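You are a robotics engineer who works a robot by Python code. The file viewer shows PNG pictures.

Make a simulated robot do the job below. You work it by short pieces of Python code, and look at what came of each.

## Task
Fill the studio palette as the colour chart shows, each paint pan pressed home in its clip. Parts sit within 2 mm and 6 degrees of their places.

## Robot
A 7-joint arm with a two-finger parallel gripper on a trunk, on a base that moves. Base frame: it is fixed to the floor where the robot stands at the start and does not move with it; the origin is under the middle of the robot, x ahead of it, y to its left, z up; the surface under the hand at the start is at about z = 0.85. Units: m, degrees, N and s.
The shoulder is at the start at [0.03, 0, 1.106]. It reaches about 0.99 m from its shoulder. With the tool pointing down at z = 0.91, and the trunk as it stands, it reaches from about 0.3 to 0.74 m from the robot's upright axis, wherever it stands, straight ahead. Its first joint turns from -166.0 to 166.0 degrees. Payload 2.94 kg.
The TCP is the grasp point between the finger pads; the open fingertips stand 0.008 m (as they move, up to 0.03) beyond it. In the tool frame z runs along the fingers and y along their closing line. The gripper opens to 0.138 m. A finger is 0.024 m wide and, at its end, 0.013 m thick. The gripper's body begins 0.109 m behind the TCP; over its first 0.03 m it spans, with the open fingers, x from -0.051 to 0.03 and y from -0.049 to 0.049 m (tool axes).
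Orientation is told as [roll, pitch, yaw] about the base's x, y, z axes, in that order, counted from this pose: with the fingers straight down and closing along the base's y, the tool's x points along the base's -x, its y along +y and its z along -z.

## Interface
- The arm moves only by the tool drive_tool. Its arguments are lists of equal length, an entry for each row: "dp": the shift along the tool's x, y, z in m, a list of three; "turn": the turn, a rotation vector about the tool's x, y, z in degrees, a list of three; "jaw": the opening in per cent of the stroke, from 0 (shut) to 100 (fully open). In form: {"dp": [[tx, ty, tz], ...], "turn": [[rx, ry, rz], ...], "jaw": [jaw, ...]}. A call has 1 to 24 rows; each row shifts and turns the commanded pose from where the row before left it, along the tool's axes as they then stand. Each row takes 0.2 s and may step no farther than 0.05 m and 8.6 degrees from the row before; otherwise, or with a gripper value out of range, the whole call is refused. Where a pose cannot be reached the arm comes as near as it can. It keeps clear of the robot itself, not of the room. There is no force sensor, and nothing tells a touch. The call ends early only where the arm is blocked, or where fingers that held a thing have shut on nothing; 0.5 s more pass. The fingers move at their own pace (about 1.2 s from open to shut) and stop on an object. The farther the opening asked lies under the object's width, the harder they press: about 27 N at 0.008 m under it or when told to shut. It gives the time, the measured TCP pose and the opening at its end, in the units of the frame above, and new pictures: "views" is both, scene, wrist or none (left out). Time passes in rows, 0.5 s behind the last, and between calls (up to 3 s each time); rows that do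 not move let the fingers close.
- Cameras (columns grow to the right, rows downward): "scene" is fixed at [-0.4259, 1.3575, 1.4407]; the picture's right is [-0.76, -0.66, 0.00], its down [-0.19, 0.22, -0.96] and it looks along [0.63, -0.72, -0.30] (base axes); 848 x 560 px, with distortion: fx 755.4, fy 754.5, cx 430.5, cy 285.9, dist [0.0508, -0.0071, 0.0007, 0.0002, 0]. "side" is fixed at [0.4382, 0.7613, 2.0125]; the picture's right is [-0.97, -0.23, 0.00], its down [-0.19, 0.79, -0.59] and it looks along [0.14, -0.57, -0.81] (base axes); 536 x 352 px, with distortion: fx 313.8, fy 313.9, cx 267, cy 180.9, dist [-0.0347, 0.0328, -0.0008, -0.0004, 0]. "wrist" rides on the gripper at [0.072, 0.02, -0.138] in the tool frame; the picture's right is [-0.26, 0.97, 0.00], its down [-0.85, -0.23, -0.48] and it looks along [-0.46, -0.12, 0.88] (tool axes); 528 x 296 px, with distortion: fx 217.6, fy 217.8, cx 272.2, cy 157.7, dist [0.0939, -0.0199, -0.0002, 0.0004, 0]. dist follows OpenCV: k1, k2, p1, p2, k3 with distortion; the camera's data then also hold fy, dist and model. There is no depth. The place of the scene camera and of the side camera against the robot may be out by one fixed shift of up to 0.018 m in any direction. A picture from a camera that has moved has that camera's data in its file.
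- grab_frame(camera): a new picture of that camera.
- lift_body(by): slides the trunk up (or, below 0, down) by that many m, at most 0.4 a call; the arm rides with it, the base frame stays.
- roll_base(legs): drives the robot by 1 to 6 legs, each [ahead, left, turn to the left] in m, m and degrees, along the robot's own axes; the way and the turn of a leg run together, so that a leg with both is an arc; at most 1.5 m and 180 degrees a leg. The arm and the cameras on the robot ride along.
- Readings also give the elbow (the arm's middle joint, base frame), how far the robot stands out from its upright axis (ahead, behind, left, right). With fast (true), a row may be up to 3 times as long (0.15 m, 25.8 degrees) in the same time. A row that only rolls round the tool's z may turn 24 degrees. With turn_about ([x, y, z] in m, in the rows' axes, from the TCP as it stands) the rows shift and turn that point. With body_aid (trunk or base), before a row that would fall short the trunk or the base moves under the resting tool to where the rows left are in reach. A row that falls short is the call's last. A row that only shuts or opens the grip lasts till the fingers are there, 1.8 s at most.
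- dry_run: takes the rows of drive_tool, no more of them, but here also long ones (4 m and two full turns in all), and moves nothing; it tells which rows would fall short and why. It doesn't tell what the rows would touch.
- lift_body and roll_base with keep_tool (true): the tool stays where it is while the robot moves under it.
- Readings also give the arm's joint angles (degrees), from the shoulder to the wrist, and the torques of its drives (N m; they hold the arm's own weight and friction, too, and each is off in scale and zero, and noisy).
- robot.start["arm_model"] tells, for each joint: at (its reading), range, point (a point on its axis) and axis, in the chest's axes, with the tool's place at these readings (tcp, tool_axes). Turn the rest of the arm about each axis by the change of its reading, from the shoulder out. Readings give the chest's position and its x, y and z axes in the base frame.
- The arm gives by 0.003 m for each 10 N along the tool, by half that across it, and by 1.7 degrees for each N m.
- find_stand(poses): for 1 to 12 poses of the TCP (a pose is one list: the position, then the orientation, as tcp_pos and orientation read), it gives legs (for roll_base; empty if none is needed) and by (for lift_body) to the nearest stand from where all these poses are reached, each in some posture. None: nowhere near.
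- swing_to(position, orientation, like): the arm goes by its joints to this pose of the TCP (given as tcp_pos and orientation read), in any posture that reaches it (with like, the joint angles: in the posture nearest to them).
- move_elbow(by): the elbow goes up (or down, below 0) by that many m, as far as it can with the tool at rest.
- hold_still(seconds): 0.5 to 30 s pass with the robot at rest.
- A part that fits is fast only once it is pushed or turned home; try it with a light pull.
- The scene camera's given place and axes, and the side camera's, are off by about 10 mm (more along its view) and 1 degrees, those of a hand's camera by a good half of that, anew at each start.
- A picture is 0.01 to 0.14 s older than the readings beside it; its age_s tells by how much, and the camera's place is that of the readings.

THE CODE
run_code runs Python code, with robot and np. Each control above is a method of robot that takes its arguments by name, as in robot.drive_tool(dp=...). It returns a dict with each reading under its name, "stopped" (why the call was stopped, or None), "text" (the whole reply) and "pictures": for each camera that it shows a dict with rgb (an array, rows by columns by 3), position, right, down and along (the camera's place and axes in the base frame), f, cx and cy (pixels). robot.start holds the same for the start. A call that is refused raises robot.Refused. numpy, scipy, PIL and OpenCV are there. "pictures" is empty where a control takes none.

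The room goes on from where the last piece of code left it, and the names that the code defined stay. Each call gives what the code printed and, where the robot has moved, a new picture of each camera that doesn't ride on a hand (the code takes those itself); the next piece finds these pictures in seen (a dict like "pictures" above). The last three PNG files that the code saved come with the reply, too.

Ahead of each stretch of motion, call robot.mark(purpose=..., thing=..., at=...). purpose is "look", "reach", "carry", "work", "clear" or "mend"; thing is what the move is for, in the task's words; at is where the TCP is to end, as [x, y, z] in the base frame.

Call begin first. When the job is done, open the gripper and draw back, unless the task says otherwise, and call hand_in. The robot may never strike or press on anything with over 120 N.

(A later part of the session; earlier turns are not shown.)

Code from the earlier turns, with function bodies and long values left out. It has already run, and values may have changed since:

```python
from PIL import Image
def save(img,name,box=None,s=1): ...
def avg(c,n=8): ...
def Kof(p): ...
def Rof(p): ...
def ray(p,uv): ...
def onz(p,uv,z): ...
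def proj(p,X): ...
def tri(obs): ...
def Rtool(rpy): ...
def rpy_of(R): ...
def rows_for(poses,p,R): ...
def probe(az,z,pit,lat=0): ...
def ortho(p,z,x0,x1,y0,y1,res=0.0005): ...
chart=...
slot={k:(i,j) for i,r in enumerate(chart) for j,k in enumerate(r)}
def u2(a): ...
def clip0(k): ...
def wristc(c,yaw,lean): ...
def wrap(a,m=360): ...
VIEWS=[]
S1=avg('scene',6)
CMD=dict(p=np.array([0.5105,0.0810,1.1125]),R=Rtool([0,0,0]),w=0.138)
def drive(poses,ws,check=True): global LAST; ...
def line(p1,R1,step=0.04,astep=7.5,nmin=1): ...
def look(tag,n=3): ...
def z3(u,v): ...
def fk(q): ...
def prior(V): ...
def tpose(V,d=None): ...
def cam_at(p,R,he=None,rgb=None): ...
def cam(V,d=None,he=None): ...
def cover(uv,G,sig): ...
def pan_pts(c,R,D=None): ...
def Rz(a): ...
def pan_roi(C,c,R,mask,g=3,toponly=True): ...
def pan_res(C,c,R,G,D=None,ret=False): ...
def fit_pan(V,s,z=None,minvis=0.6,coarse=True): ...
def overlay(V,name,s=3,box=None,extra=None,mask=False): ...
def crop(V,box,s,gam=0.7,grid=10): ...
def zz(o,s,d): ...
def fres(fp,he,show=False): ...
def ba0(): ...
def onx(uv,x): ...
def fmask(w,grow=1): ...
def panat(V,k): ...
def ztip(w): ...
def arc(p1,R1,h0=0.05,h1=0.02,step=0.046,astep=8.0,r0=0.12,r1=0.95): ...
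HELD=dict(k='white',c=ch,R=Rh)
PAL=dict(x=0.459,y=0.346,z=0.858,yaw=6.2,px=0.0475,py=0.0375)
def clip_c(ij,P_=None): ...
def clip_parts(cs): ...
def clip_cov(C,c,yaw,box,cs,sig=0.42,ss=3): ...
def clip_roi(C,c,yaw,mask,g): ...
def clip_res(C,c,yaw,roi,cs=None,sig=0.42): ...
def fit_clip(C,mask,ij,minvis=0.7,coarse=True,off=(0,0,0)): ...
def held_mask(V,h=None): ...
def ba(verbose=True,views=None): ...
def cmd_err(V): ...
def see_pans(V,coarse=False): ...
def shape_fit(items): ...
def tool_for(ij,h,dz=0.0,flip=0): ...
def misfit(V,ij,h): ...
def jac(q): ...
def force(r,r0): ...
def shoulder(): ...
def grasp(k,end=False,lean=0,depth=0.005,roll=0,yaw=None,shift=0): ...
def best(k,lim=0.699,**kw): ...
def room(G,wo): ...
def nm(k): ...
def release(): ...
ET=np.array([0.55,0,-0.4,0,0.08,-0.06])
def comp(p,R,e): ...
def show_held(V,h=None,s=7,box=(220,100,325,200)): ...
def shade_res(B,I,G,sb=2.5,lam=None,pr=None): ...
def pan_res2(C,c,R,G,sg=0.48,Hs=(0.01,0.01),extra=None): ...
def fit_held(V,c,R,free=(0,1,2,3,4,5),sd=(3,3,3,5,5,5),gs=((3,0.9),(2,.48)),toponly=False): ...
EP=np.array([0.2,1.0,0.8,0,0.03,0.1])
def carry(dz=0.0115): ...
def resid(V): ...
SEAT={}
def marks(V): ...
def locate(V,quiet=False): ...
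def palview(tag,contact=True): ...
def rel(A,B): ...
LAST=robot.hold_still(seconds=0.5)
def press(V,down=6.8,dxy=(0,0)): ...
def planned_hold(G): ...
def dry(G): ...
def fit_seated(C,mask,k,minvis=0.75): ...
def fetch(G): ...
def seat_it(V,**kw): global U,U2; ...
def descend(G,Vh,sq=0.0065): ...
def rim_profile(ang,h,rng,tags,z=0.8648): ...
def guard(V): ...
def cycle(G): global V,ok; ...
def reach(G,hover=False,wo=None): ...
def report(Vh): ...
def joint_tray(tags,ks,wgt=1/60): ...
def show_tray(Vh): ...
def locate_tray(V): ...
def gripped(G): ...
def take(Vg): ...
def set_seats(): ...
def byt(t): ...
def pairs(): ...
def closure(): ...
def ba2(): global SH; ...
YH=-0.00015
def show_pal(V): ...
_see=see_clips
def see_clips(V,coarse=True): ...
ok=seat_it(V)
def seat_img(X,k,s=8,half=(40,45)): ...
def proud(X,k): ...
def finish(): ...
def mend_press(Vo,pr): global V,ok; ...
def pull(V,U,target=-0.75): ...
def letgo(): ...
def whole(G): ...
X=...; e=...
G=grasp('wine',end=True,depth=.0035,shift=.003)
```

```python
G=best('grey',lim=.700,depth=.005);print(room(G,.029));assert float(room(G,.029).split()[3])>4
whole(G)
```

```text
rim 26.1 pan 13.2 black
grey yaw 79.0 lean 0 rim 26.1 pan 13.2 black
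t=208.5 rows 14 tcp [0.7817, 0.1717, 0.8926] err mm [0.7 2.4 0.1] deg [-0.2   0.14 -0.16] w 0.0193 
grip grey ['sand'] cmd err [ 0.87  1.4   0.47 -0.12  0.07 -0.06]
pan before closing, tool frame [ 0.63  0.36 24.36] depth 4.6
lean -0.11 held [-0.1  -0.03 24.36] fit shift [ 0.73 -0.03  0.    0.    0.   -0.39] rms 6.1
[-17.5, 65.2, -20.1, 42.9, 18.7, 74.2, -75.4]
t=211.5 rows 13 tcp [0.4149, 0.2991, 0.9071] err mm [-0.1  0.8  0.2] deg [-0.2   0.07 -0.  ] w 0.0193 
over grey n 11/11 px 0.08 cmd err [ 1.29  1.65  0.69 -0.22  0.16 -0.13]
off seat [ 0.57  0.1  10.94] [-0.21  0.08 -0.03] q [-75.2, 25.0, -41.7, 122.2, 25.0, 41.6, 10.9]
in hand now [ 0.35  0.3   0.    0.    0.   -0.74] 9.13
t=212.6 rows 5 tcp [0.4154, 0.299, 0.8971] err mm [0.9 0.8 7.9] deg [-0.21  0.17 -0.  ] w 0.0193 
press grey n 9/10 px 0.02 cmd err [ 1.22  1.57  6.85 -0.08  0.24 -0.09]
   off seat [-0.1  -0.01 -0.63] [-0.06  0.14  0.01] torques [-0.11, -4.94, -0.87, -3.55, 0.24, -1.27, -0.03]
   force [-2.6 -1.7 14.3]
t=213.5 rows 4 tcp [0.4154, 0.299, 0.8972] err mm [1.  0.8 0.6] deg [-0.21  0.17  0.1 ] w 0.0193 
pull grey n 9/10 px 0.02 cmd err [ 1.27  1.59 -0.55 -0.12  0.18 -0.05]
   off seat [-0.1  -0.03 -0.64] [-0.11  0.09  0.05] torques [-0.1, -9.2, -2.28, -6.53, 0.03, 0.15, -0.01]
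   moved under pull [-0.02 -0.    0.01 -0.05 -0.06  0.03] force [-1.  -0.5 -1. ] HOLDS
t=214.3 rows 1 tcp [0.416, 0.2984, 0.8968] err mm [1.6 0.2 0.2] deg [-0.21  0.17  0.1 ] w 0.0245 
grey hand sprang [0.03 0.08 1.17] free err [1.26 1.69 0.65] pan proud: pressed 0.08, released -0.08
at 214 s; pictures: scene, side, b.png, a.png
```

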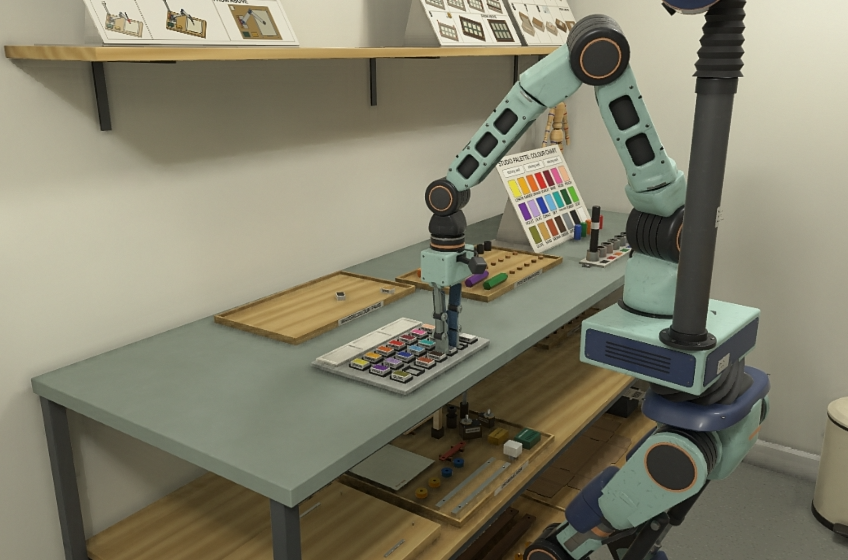

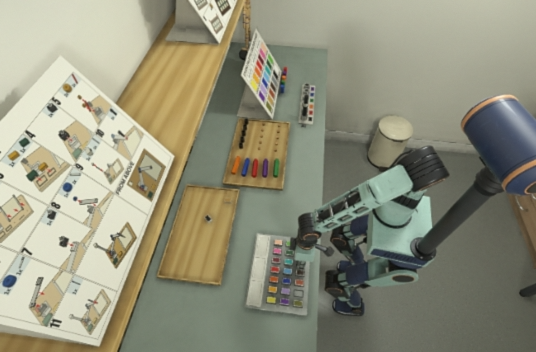

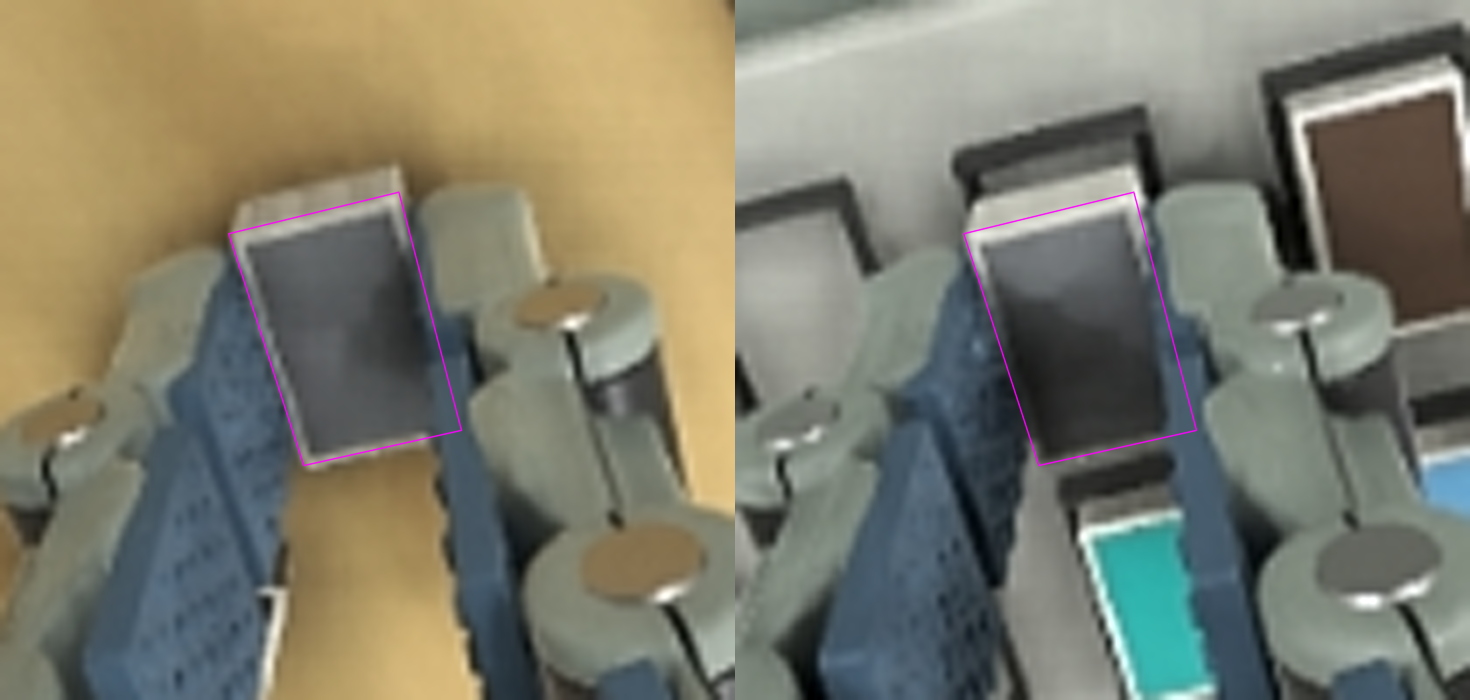

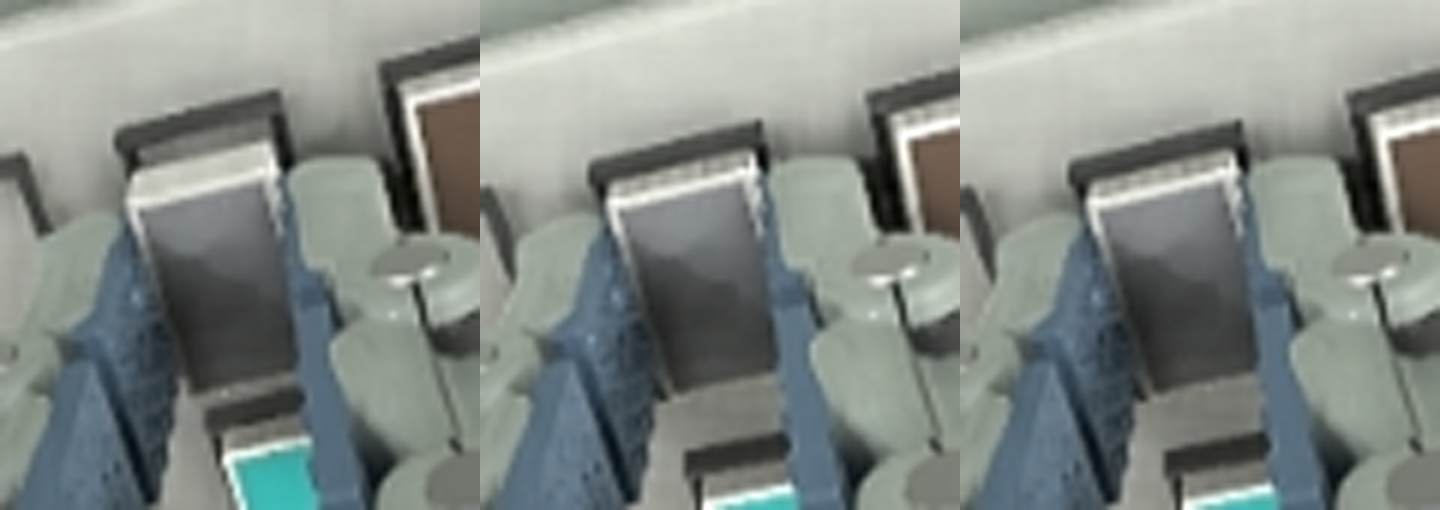

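```python
def take(Vg):
    h=HELD;save(show_held(Vg),'a.png');assert abs(LAST['width']-h['w'])<0.0015
    assert np.linalg.norm(h['c']-h['c0'])<0.002 and abs(h['fit'][5])<2
    h['R']=h['R0']@Rz(h['fit'][5]*0.3);h['c']=0.9*h['c']+0.1*h['c0'];h['c'][1]=YH
    V=carry();save(np.hstack([show_held(Vg),show_held(V)]),'a.png');return V
whole(best('black',lim=.700,depth=.0052))
```

```text
black yaw -35.6 lean 9 rim 73.3 pan 71.2 sand
t=218.2 rows 16 tcp [0.8209, 0.1975, 0.8944] err mm [1.4 0.5 0.6] deg [-0.06  0.02 -0.14] w 0.0193 
grip black ['sand'] cmd err [ 1.05  0.48  0.88 -0.05 -0.01 -0.02]
pan before closing, tool frame [ 2.84 -0.13 25.97] depth 4.4
lean 9.12 held [ 2.7  -0.12 25.99] fit shift [ 0.14 -0.12  0.    0.    0.    0.26] rms 7.7
[-25.8, 73.7, -44.6, 32.7, 36.8, 75.3, 40.1]
t=221.0 rows 12 tcp [0.4162, 0.2618, 0.911] err mm [-0.8  0.5  2.4] deg [-0.13  0.41 -0.02] w 0.0193 
over black n 12/12 px 0.06 cmd err [-0.07  1.45  1.46 -0.12  0.33 -0.13]
off seat [-0.87  0.08 11.71] [-0.1   0.24 -0.03] q [-83.0, 18.8, -49.2, 133.0, 20.5, 28.2, 12.9]
in hand now [-0.01  0.07  0.    0.    0.    0.12] 7.7
t=222.1 rows 5 tcp [0.4168, 0.2608, 0.8983] err mm [-1.6 -0.6  8.1] deg [0.07 0.43 0.11] w 0.0193 
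press black n 11/11 px 0.06 cmd err [-0.27  1.25  7.81  0.06  0.41 -0.04]
   off seat [ 0.29 -0.09 -0.37] [0.09 0.3  0.06] torques [0.03, -4.25, -1.72, -3.71, -0.15, -1.0, 0.1]
   force [-0.8  1.1  7. ]
t=223.0 rows 4 tcp [0.4177, 0.2624, 0.9001] err mm [-0.2  1.2  1.5] deg [-0.13  0.41 -0.12] w 0.0193 
pull black n 11/11 px 0.06 cmd err [ 0.64  1.16  1.23 -0.09  0.59 -0.14]
   off seat [ 0.6 -0.4  1.4] [-0.03  0.5  -0.04] torques [-0.52, -6.96, -2.43, -7.63, -0.28, -1.09, 0.04]
   moved under pull [ 0.32 -0.28  1.84 -0.15  0.2  -0.09] force [-1.7 -0.8 -2.8] LOOSE?
at 223 s; pictures: scene, side, b.png, a.png
```

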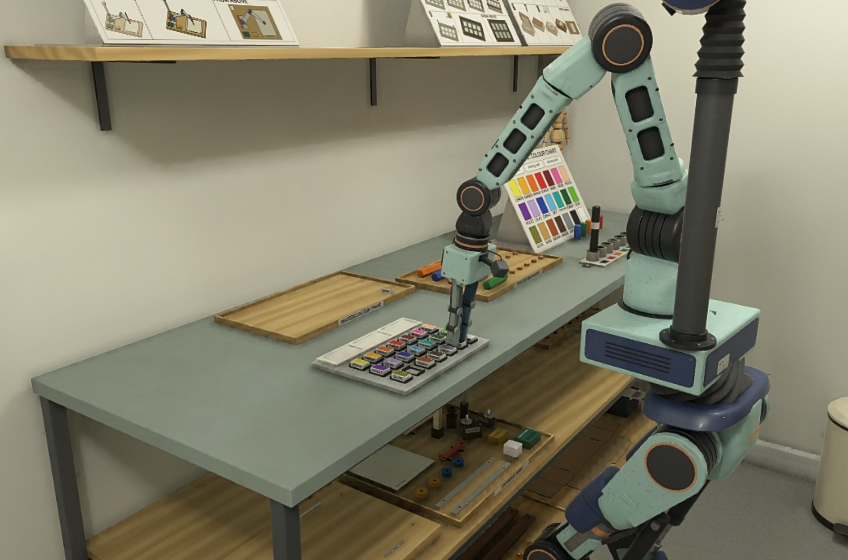

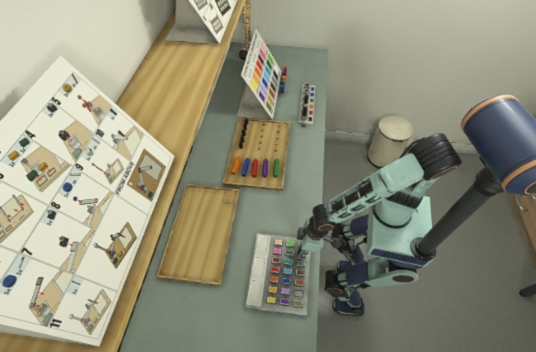

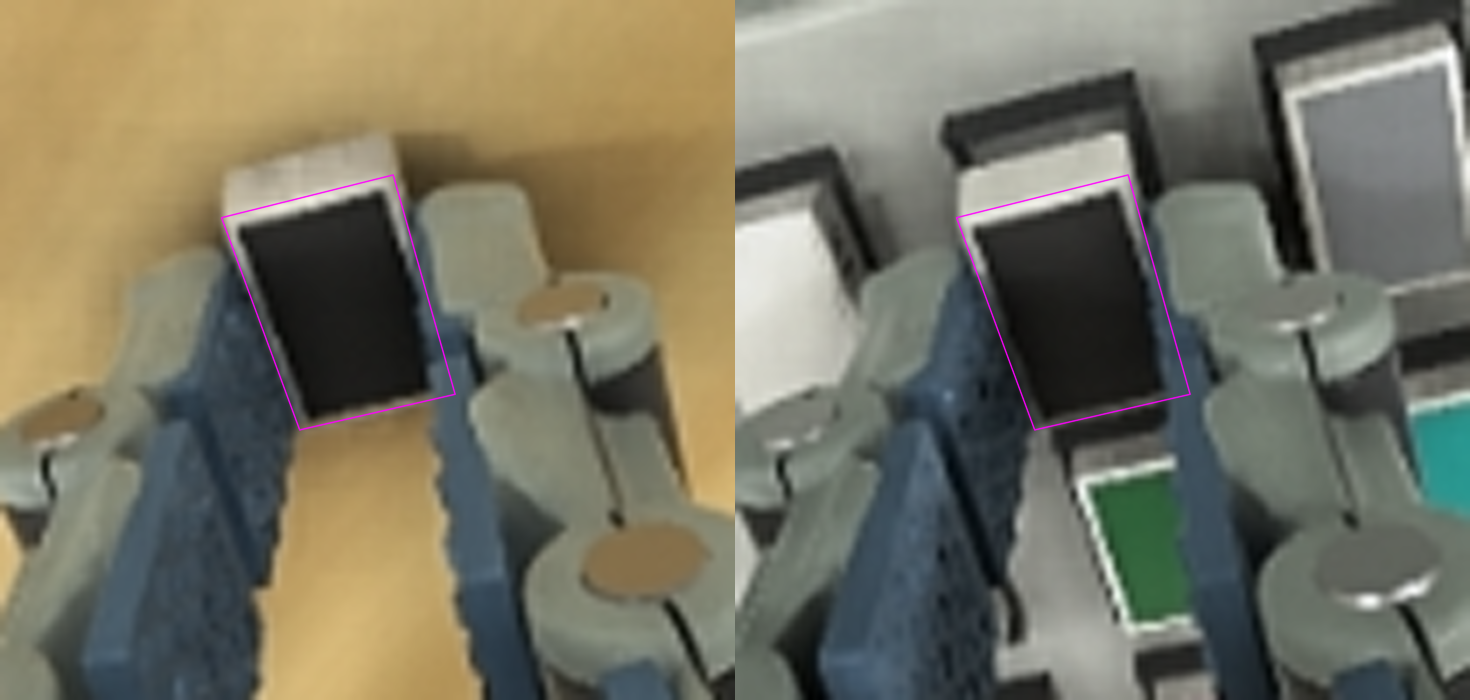

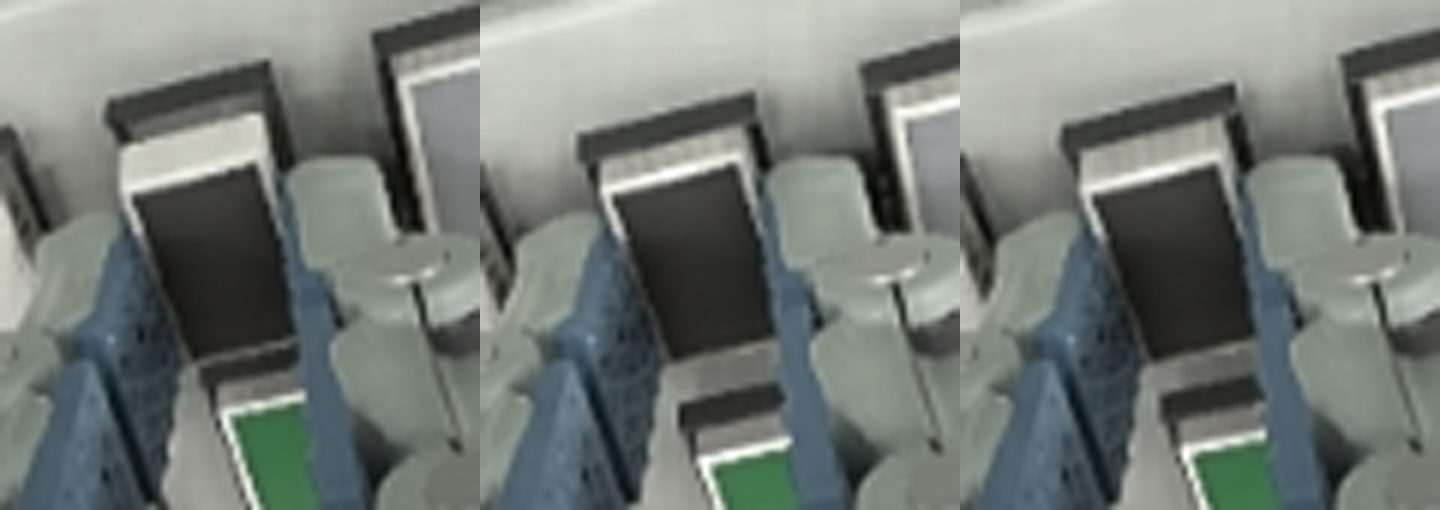

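```python
p,R=CMD['p'].copy(),CMD['R']
robot.mark(purpose='work',thing=nm('black'),at=(p+[0,0,.0115]).round(4).tolist())
drive([(p+[0,0,.005],R),(p+[0,0,.0115],R)],[CMD['w']]*2);V=palview('over',False)
U=press(V);assert abs(U['off'][2])<0.9;U2=pull(V,U,max(1.35,cmd_err(V)[2])-1.05)
if U2['moved'][2]<0.35: finish()
```

```text
t=223.9 rows 2 tcp [0.4202, 0.2619, 0.9124] err mm [2.3 0.7 2.3] deg [-0.02  0.32 -0.01] w 0.0193 
over black n 12/12 px 0.06 cmd err [ 1.74  1.86  1.28 -0.07  0.34 -0.15]
   off seat [ 1.87  0.18 12.96] [-0.04  0.25 -0.05] torques [0.08, -6.45, -1.9, -6.16, -0.15, -0.09, -0.06]
t=224.9 rows 5 tcp [0.418, 0.262, 0.8985] err mm [1.4 1.1 8.1] deg [ 0.1   0.13 -0.09] w 0.0193 
press black n 11/11 px 0.06 cmd err [ 1.39  1.62  7.54  0.11  0.21 -0.14]
   off seat [ 0.24 -0.13 -0.44] [ 0.12  0.09 -0.04] torques [-0.62, -4.43, -0.65, -2.19, 0.03, -0.07, 0.07]
   force [2.8 0.6 8.1]
t=225.8 rows 4 tcp [0.418, 0.262, 0.8985] err mm [1.8 1.2 0.9] deg [ 0.1   0.13 -0.09] w 0.0193 
pull black n 11/11 px 0.06 cmd err [ 1.84  1.78  0.24  0.06  0.21 -0.13]
   off seat [ 0.25 -0.13 -0.5 ] [ 0.07  0.11 -0.03] torques [0.38, -6.85, -1.67, -4.84, -0.26, 0.68, -0.03]
   moved under pull [ 0.   -0.   -0.03 -0.06  0.    0.01] force [ 3.1  2.1 -3.1] HOLDS
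t=226.6 rows 1 tcp [0.4165, 0.2621, 0.8989] err mm [0.3 1.3 1.3] deg [ 0.1   0.13 -0.09] w 0.0245 
black hand sprang [-0.52 -0.37  1.03] free err [1.33 1.48 1.16] pan proud: pressed 0.24, released 0.03
at 227 s; pictures: scene, side, a.png
```

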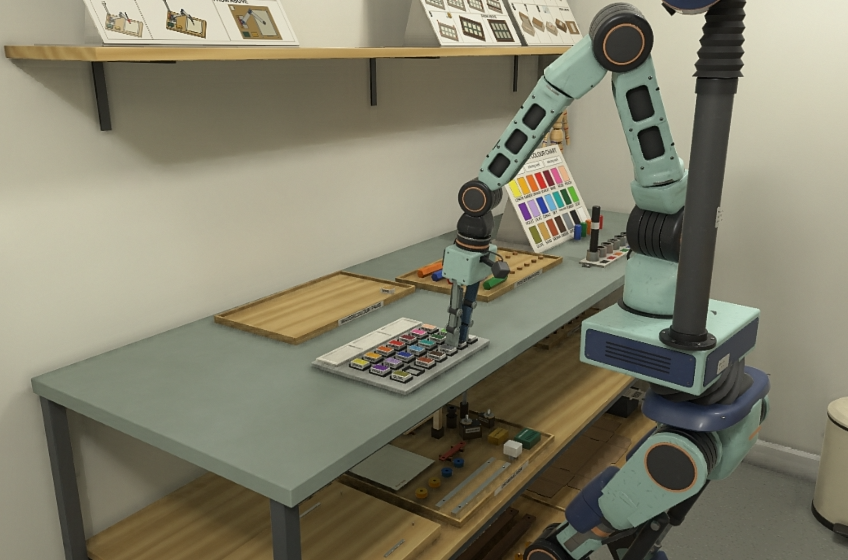

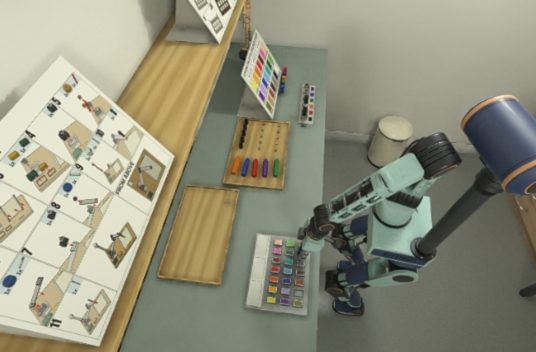

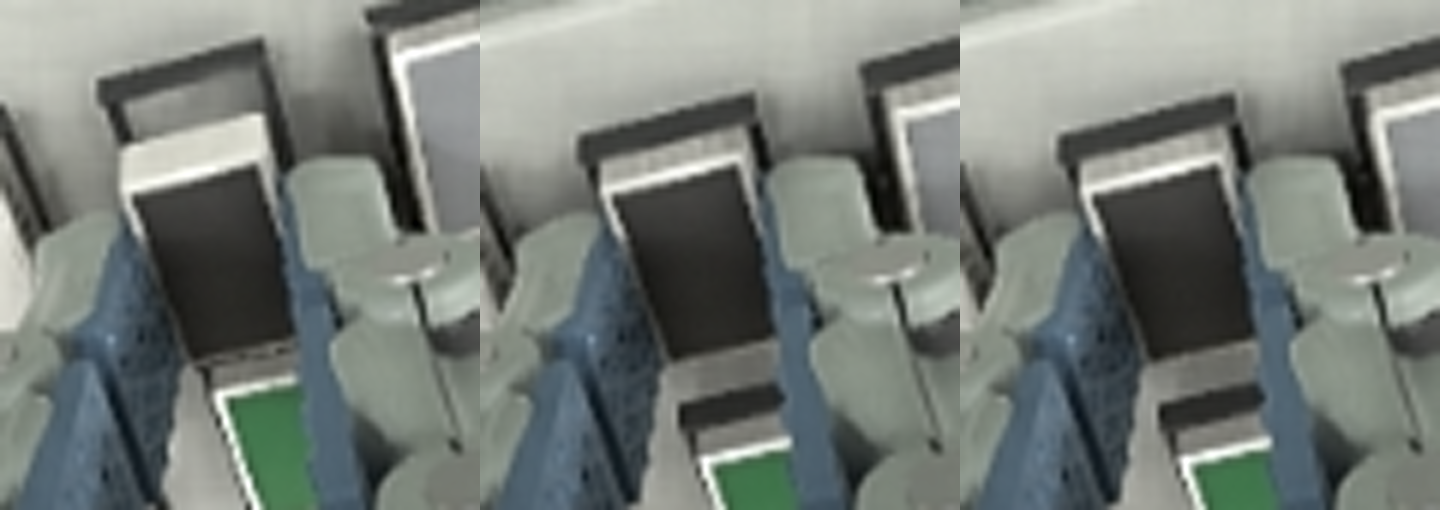

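```python
ET[:]=[0.8,0.8,0.5,0,0.05,-0.03];EP[:]=[1.2,1.7,0.5,0,0.1,-0.05]
V=fetch(best('sand',lim=.700,depth=.005));Image.open('a.png').save('b.png');guard(V)
U=press(V);assert abs(U['off'][2])<1.2 and abs(proud(U,'sand'))<0.5
U2=pull(V,U,max(0.9,cmd_err(V)[2])-1.05)
if U2['moved'][2]<0.35: finish()
```

```text
sand yaw 11.5 lean 0 rim 19.4 pan 99.0 
t=230.8 rows 15 tcp [0.7687, 0.0928, 0.8932] err mm [1.5 1.1 1.1] deg [-0.08 -0.07 -0.38] w 0.0193 
grip sand [] cmd err [ 1.14  0.9   0.79  0.05 -0.01 -0.19]
pan before closing, tool frame [ 0.38 -0.04 24.28] depth 4.7
lean 0.07 held [ 0.33 -0.02 24.28] fit shift [ 0.06 -0.02  0.    0.    0.   -0.4 ] rms 8.1
[-18.8, 62.1, -34.7, 54.6, 32.2, 71.2, -21.7]
t=233.9 rows 13 tcp [0.4035, 0.4085, 0.9067] err mm [ 0.2 -0.1  0.1] deg [0.07 0.38 0.04] w 0.0193 
over sand n 10/10 px 0.04 cmd err [ 1.51  0.95  0.74  0.03  0.38 -0.06]
off seat [ 0.12 -0.75 10.79] [ 0.06  0.28 -0.01] q [-82.4, 34.2, -40.5, 108.3, 29.4, 48.4, 20.6]
in hand now [ 0.12  0.37  0.    0.    0.   -0.96] 8.57
t=234.9 rows 5 tcp [0.4038, 0.4088, 0.8966] err mm [ 0.7 -0.5  7.6] deg [-0.02  0.27  0.04] w 0.0193 
press sand n 9/9 px 0.03 cmd err [ 1.47  0.79  7.37 -0.    0.31 -0.02]
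   off seat [-0.02 -0.17 -0.17] [0.02 0.21 0.03] torques [-0.56, -7.58, -1.8, -3.82, 0.18, -1.22, 0.05]
   force [-0.3 -0.9 10.1]
t=235.8 rows 4 tcp [0.4038, 0.4089, 0.8966] err mm [ 0.7 -0.3  0. ] deg [-0.21  0.15  0.04] w 0.0193 
pull sand n 9/9 px 0.03 cmd err [ 1.38  1.01 -0.13 -0.19  0.18 -0.04]
   off seat [-0.06 -0.15 -0.15] [-0.18  0.1   0.01] torques [-1.07, -11.28, -2.52, -8.15, 0.65, -0.35, -0.02]
   moved under pull [-0.04  0.04  0.03 -0.19 -0.13 -0.03] force [-0.6 -3.7  1. ] HOLDS
t=236.8 rows 1 tcp [0.4041, 0.4099, 0.8976] err mm [1.  0.7 1. ] deg [-0.21  0.15  0.04] w 0.0243 
sand hand sprang [0.63 1.09 0.98] free err [1.96 2.2  0.98] pan proud: pressed 0.11, released -0.24
at 237 s; pictures: scene, side, b.png, a.png
```

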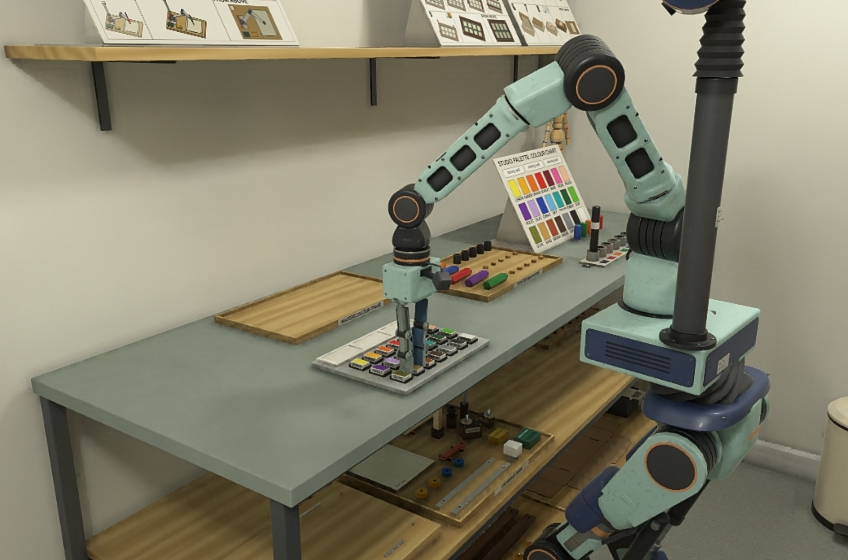

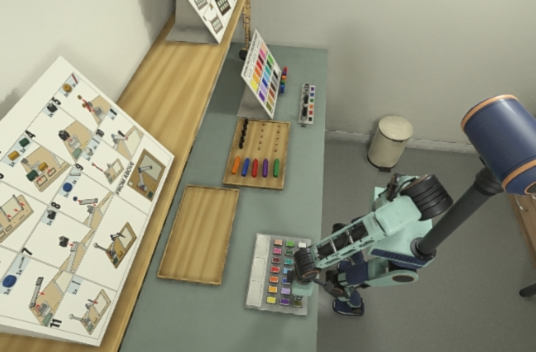

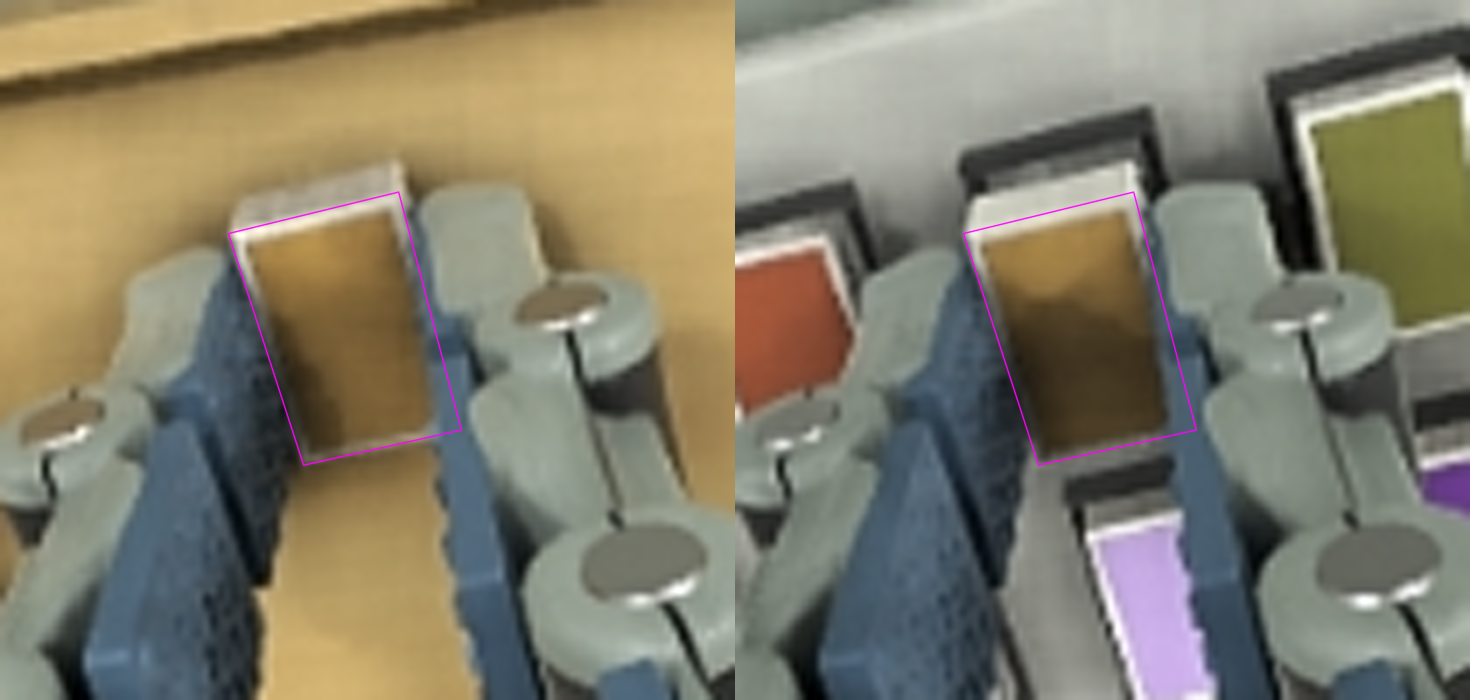

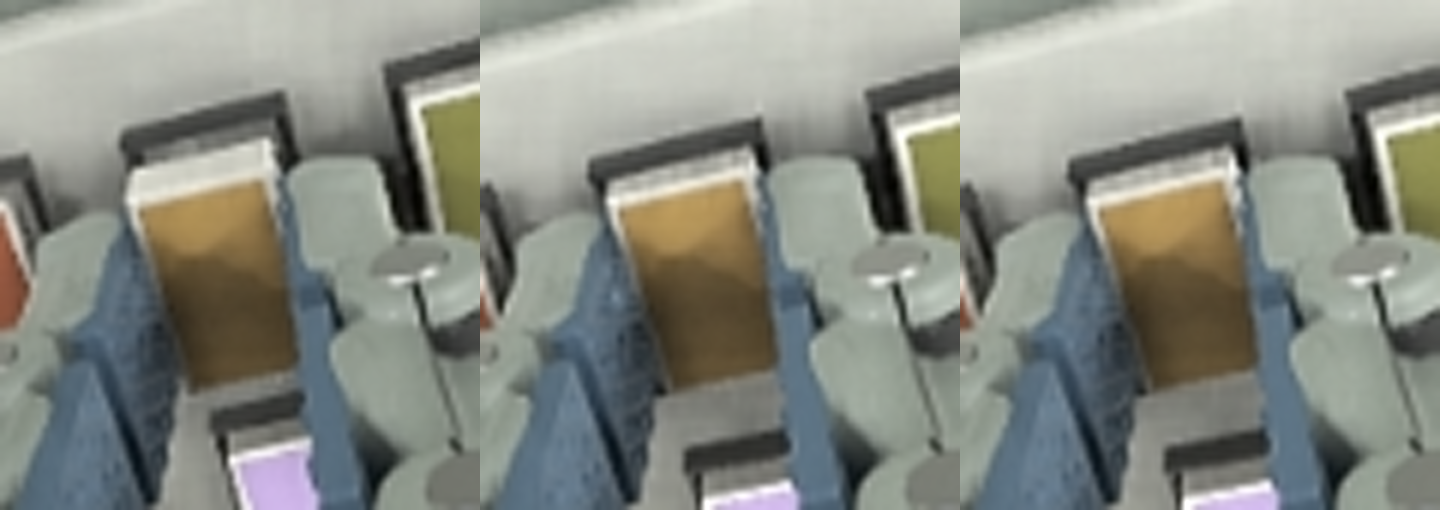

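```python
mk=fmask(0.138);bestp=None
for x in (0.34,0.36,0.38,0.40):
    for y in (0.32,0.335,0.35,0.365):
        for z in (1.0,1.02,1.04):
            C=cam_at(np.array([x,y,z]),CMD['R']);v=min(pan_roi(C,SEAT[k],Rz(PAL['yaw']),mk,1)[1] for k in slot)
            sc=(round(v,1),-x,-z)
            if bestp is None or sc>bestp[0]: bestp=(sc,[x,y,z])
print(bestp)
robot.mark(purpose='clear',thing='studio palette',at=bestp[1])
p0=CMD['p'].copy();R=CMD['R'];CMD['p']=p0+[0,0,.014];pre=[(CMD['p'].copy(),R)];ps=pre+arc(bestp[1],R,0.04,-0.01,step=0.035);CMD['p']=p0
drive(ps,[CMD['w']]*2+[0.138]*(len(ps)-2))
F=look('final',5);F['mask']=fmask(F['width']);_see(F);locate(F);_see(F);locate(F)
C=cam(F)
for row in chart:
    out=[]
    for k in row:
        f=F['seat'].get(k)
        if not f: out.append(k+' hidden');continue
        d=onz(C,[f['uv']],SEAT[k][2])[0]-SEAT[k];v=SEAT[k]-C['position'];v=v[:2]/-v[2]
        out.append('%s %.2f/%.2f up%.1f'%(k,*(Rz(PAL['yaw']).T@d*1e3)[:2],d[:2]@v/(v@v)*1e3))
    print(' | '.join(out))
save(F['rgb'],'w.png',s=3);save(ortho(C,SEAT['sky'][2],0.35,0.63,0.17,0.51,0.0003),'a.png')
S2=avg('scene',3);save(np.clip(abs(S2['rgb']-S1['rgb'])*4,0,255),'b.png',s=1.6)
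```

```text
((np.float64(1.0), -0.34, -1.0), [0.34, 0.35, 1.0])
t=239.7 rows 7 tcp [0.3418, 0.3504, 1.0014] err mm [1.8 0.4 1.4] deg [ 0.08  0.28 -0.06] w 0.138 
final n 21/21 px 0.04 cmd err [ 2.13  2.05  1.01  0.08  0.18 -0.14]
final n 21/21 px 0.05 cmd err [ 2.14  2.05  1.    0.08  0.18 -0.14]
lemon -0.05/-0.03 up-0.1 | amber 0.05/0.04 up0.1 | orange 0.14/-0.09 up0.2 | red 0.07/-0.11 up0.1 | wine 0.05/-0.07 up0.1 | rose 0.04/0.02 up0.0 | peach -0.12/0.12 up-0.2
violet -0.08/0.04 up-0.1 | lilac -0.03/0.10 up-0.0 | cobalt 0.08/0.00 up0.1 | sky -0.03/-0.20 up0.0 | turquoise 0.01/-0.06 up0.0 | forest 0.12/0.01 up0.1 | leaf 0.06/0.03 up0.0
olive 0.01/0.00 up0.0 | sand -0.12/0.03 up-0.2 | sienna -0.10/-0.05 up-0.2 | umber -0.04/-0.08 up-0.0 | grey -0.01/0.04 up-0.1 | black 0.01/0.02 up-0.0 | white 0.01/0.09 up-0.1
scene noise 1.0823427090018185
at 240 s; pictures: scene, side, w.png, a.png, b.png
```

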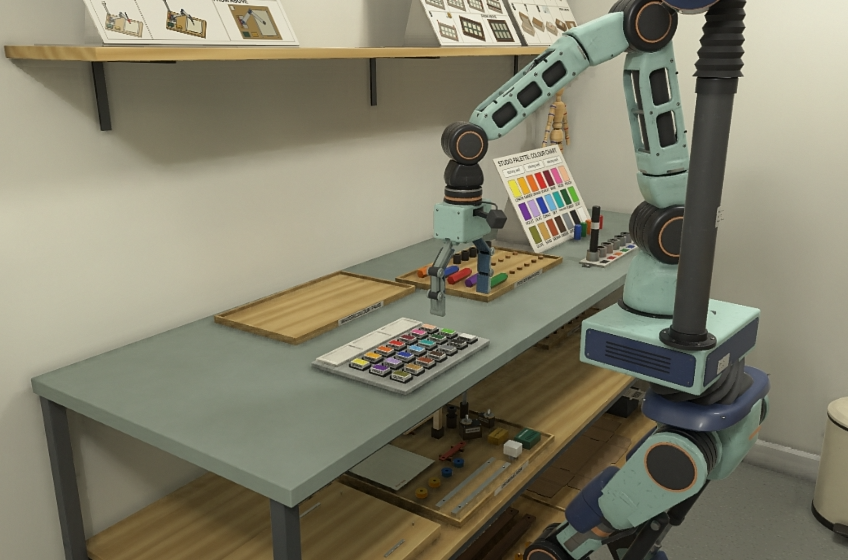

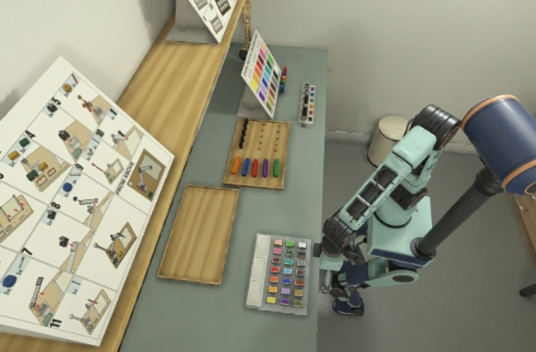

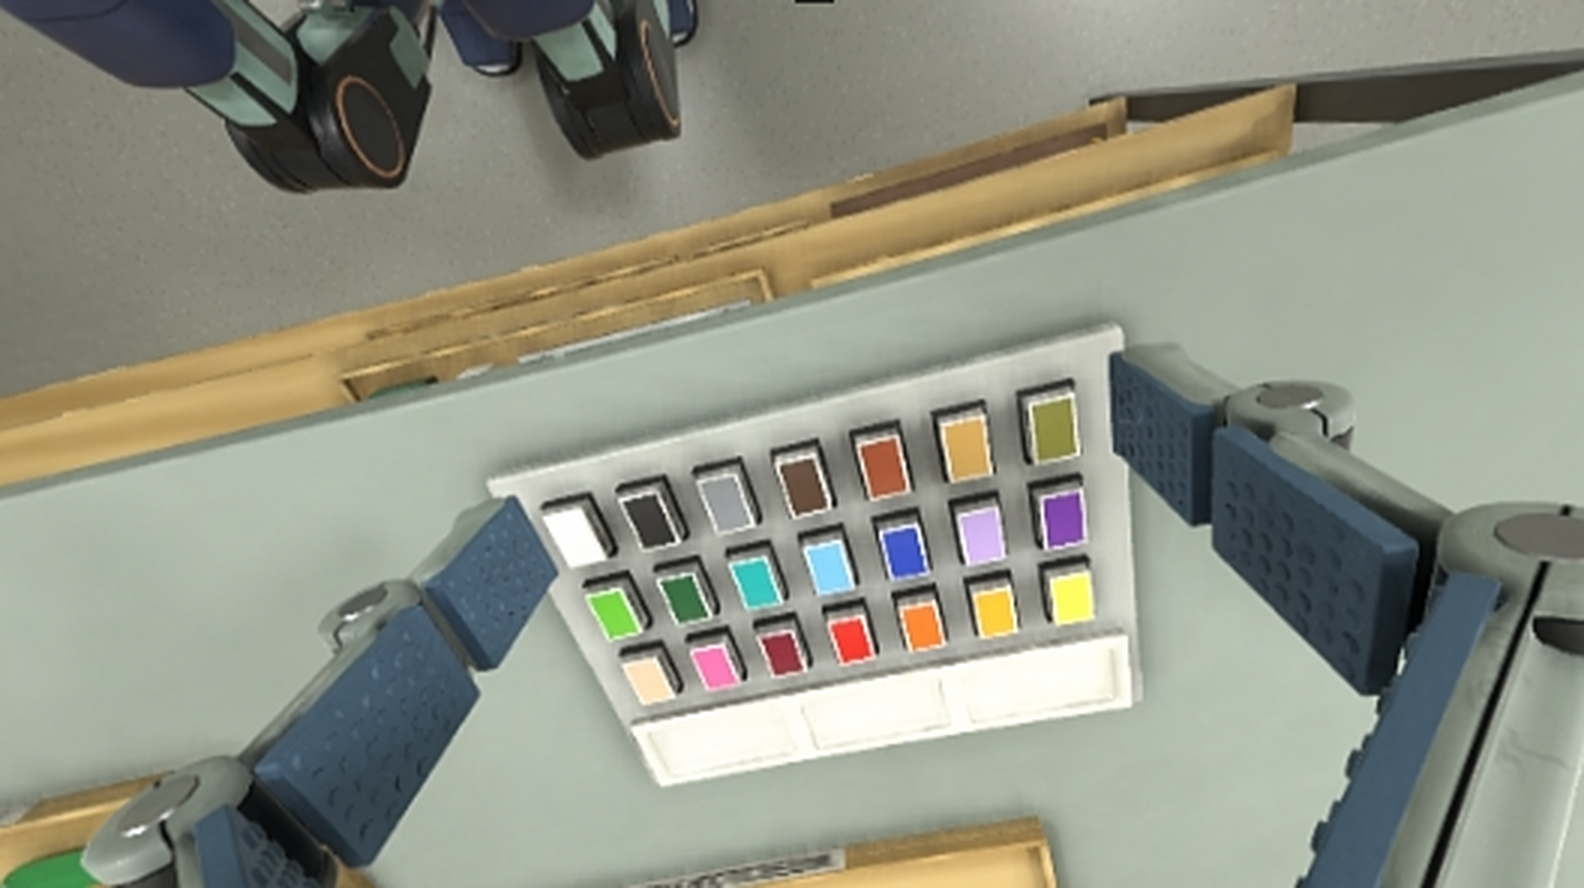

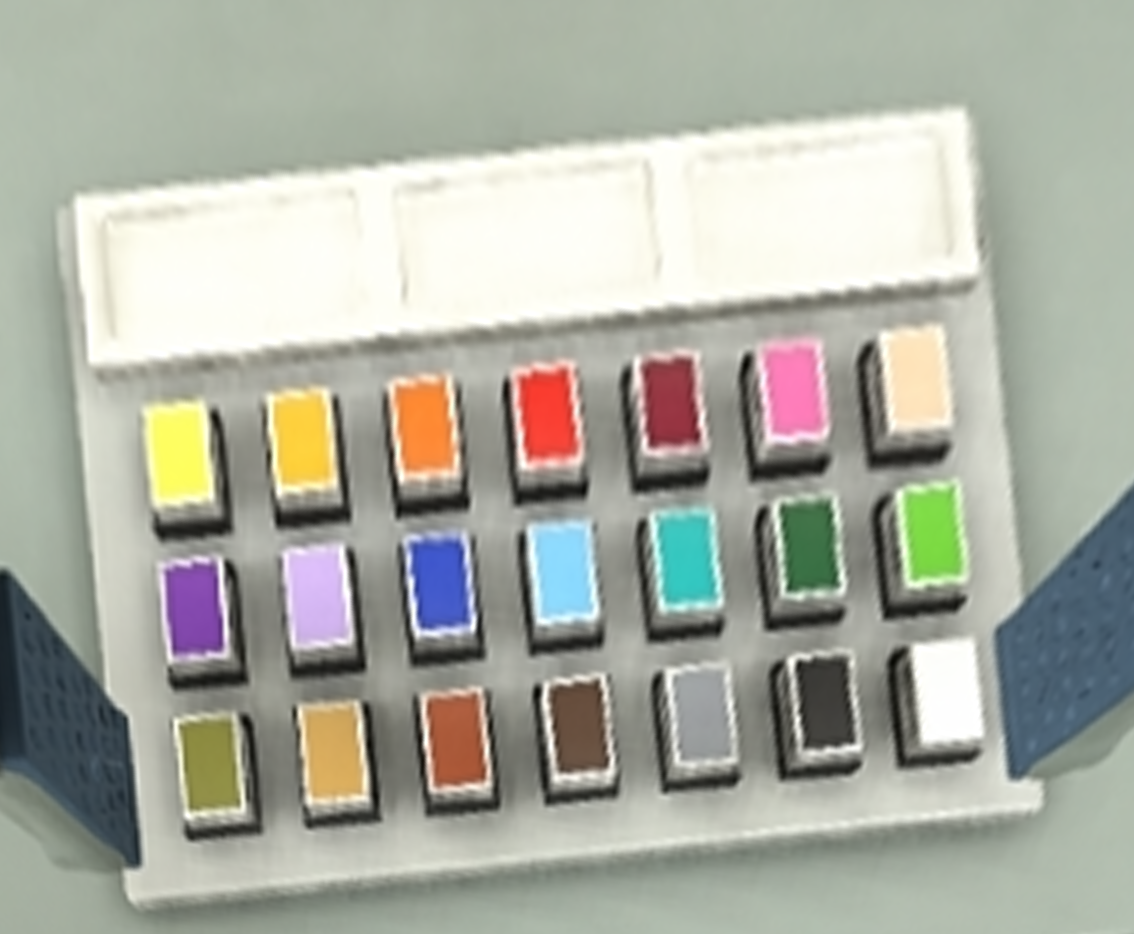

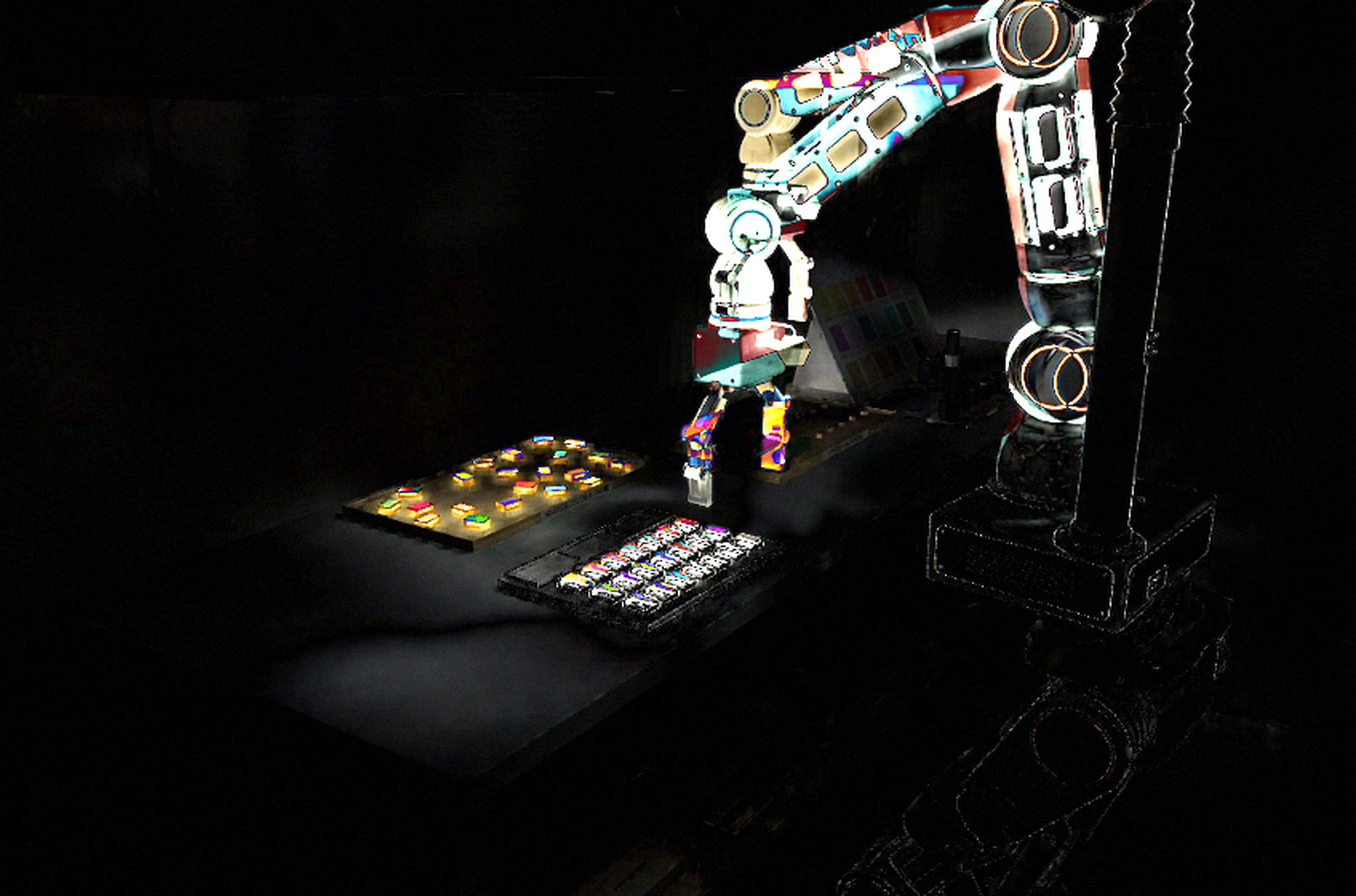

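Request:
hand_in()

```text
Handed in.
```

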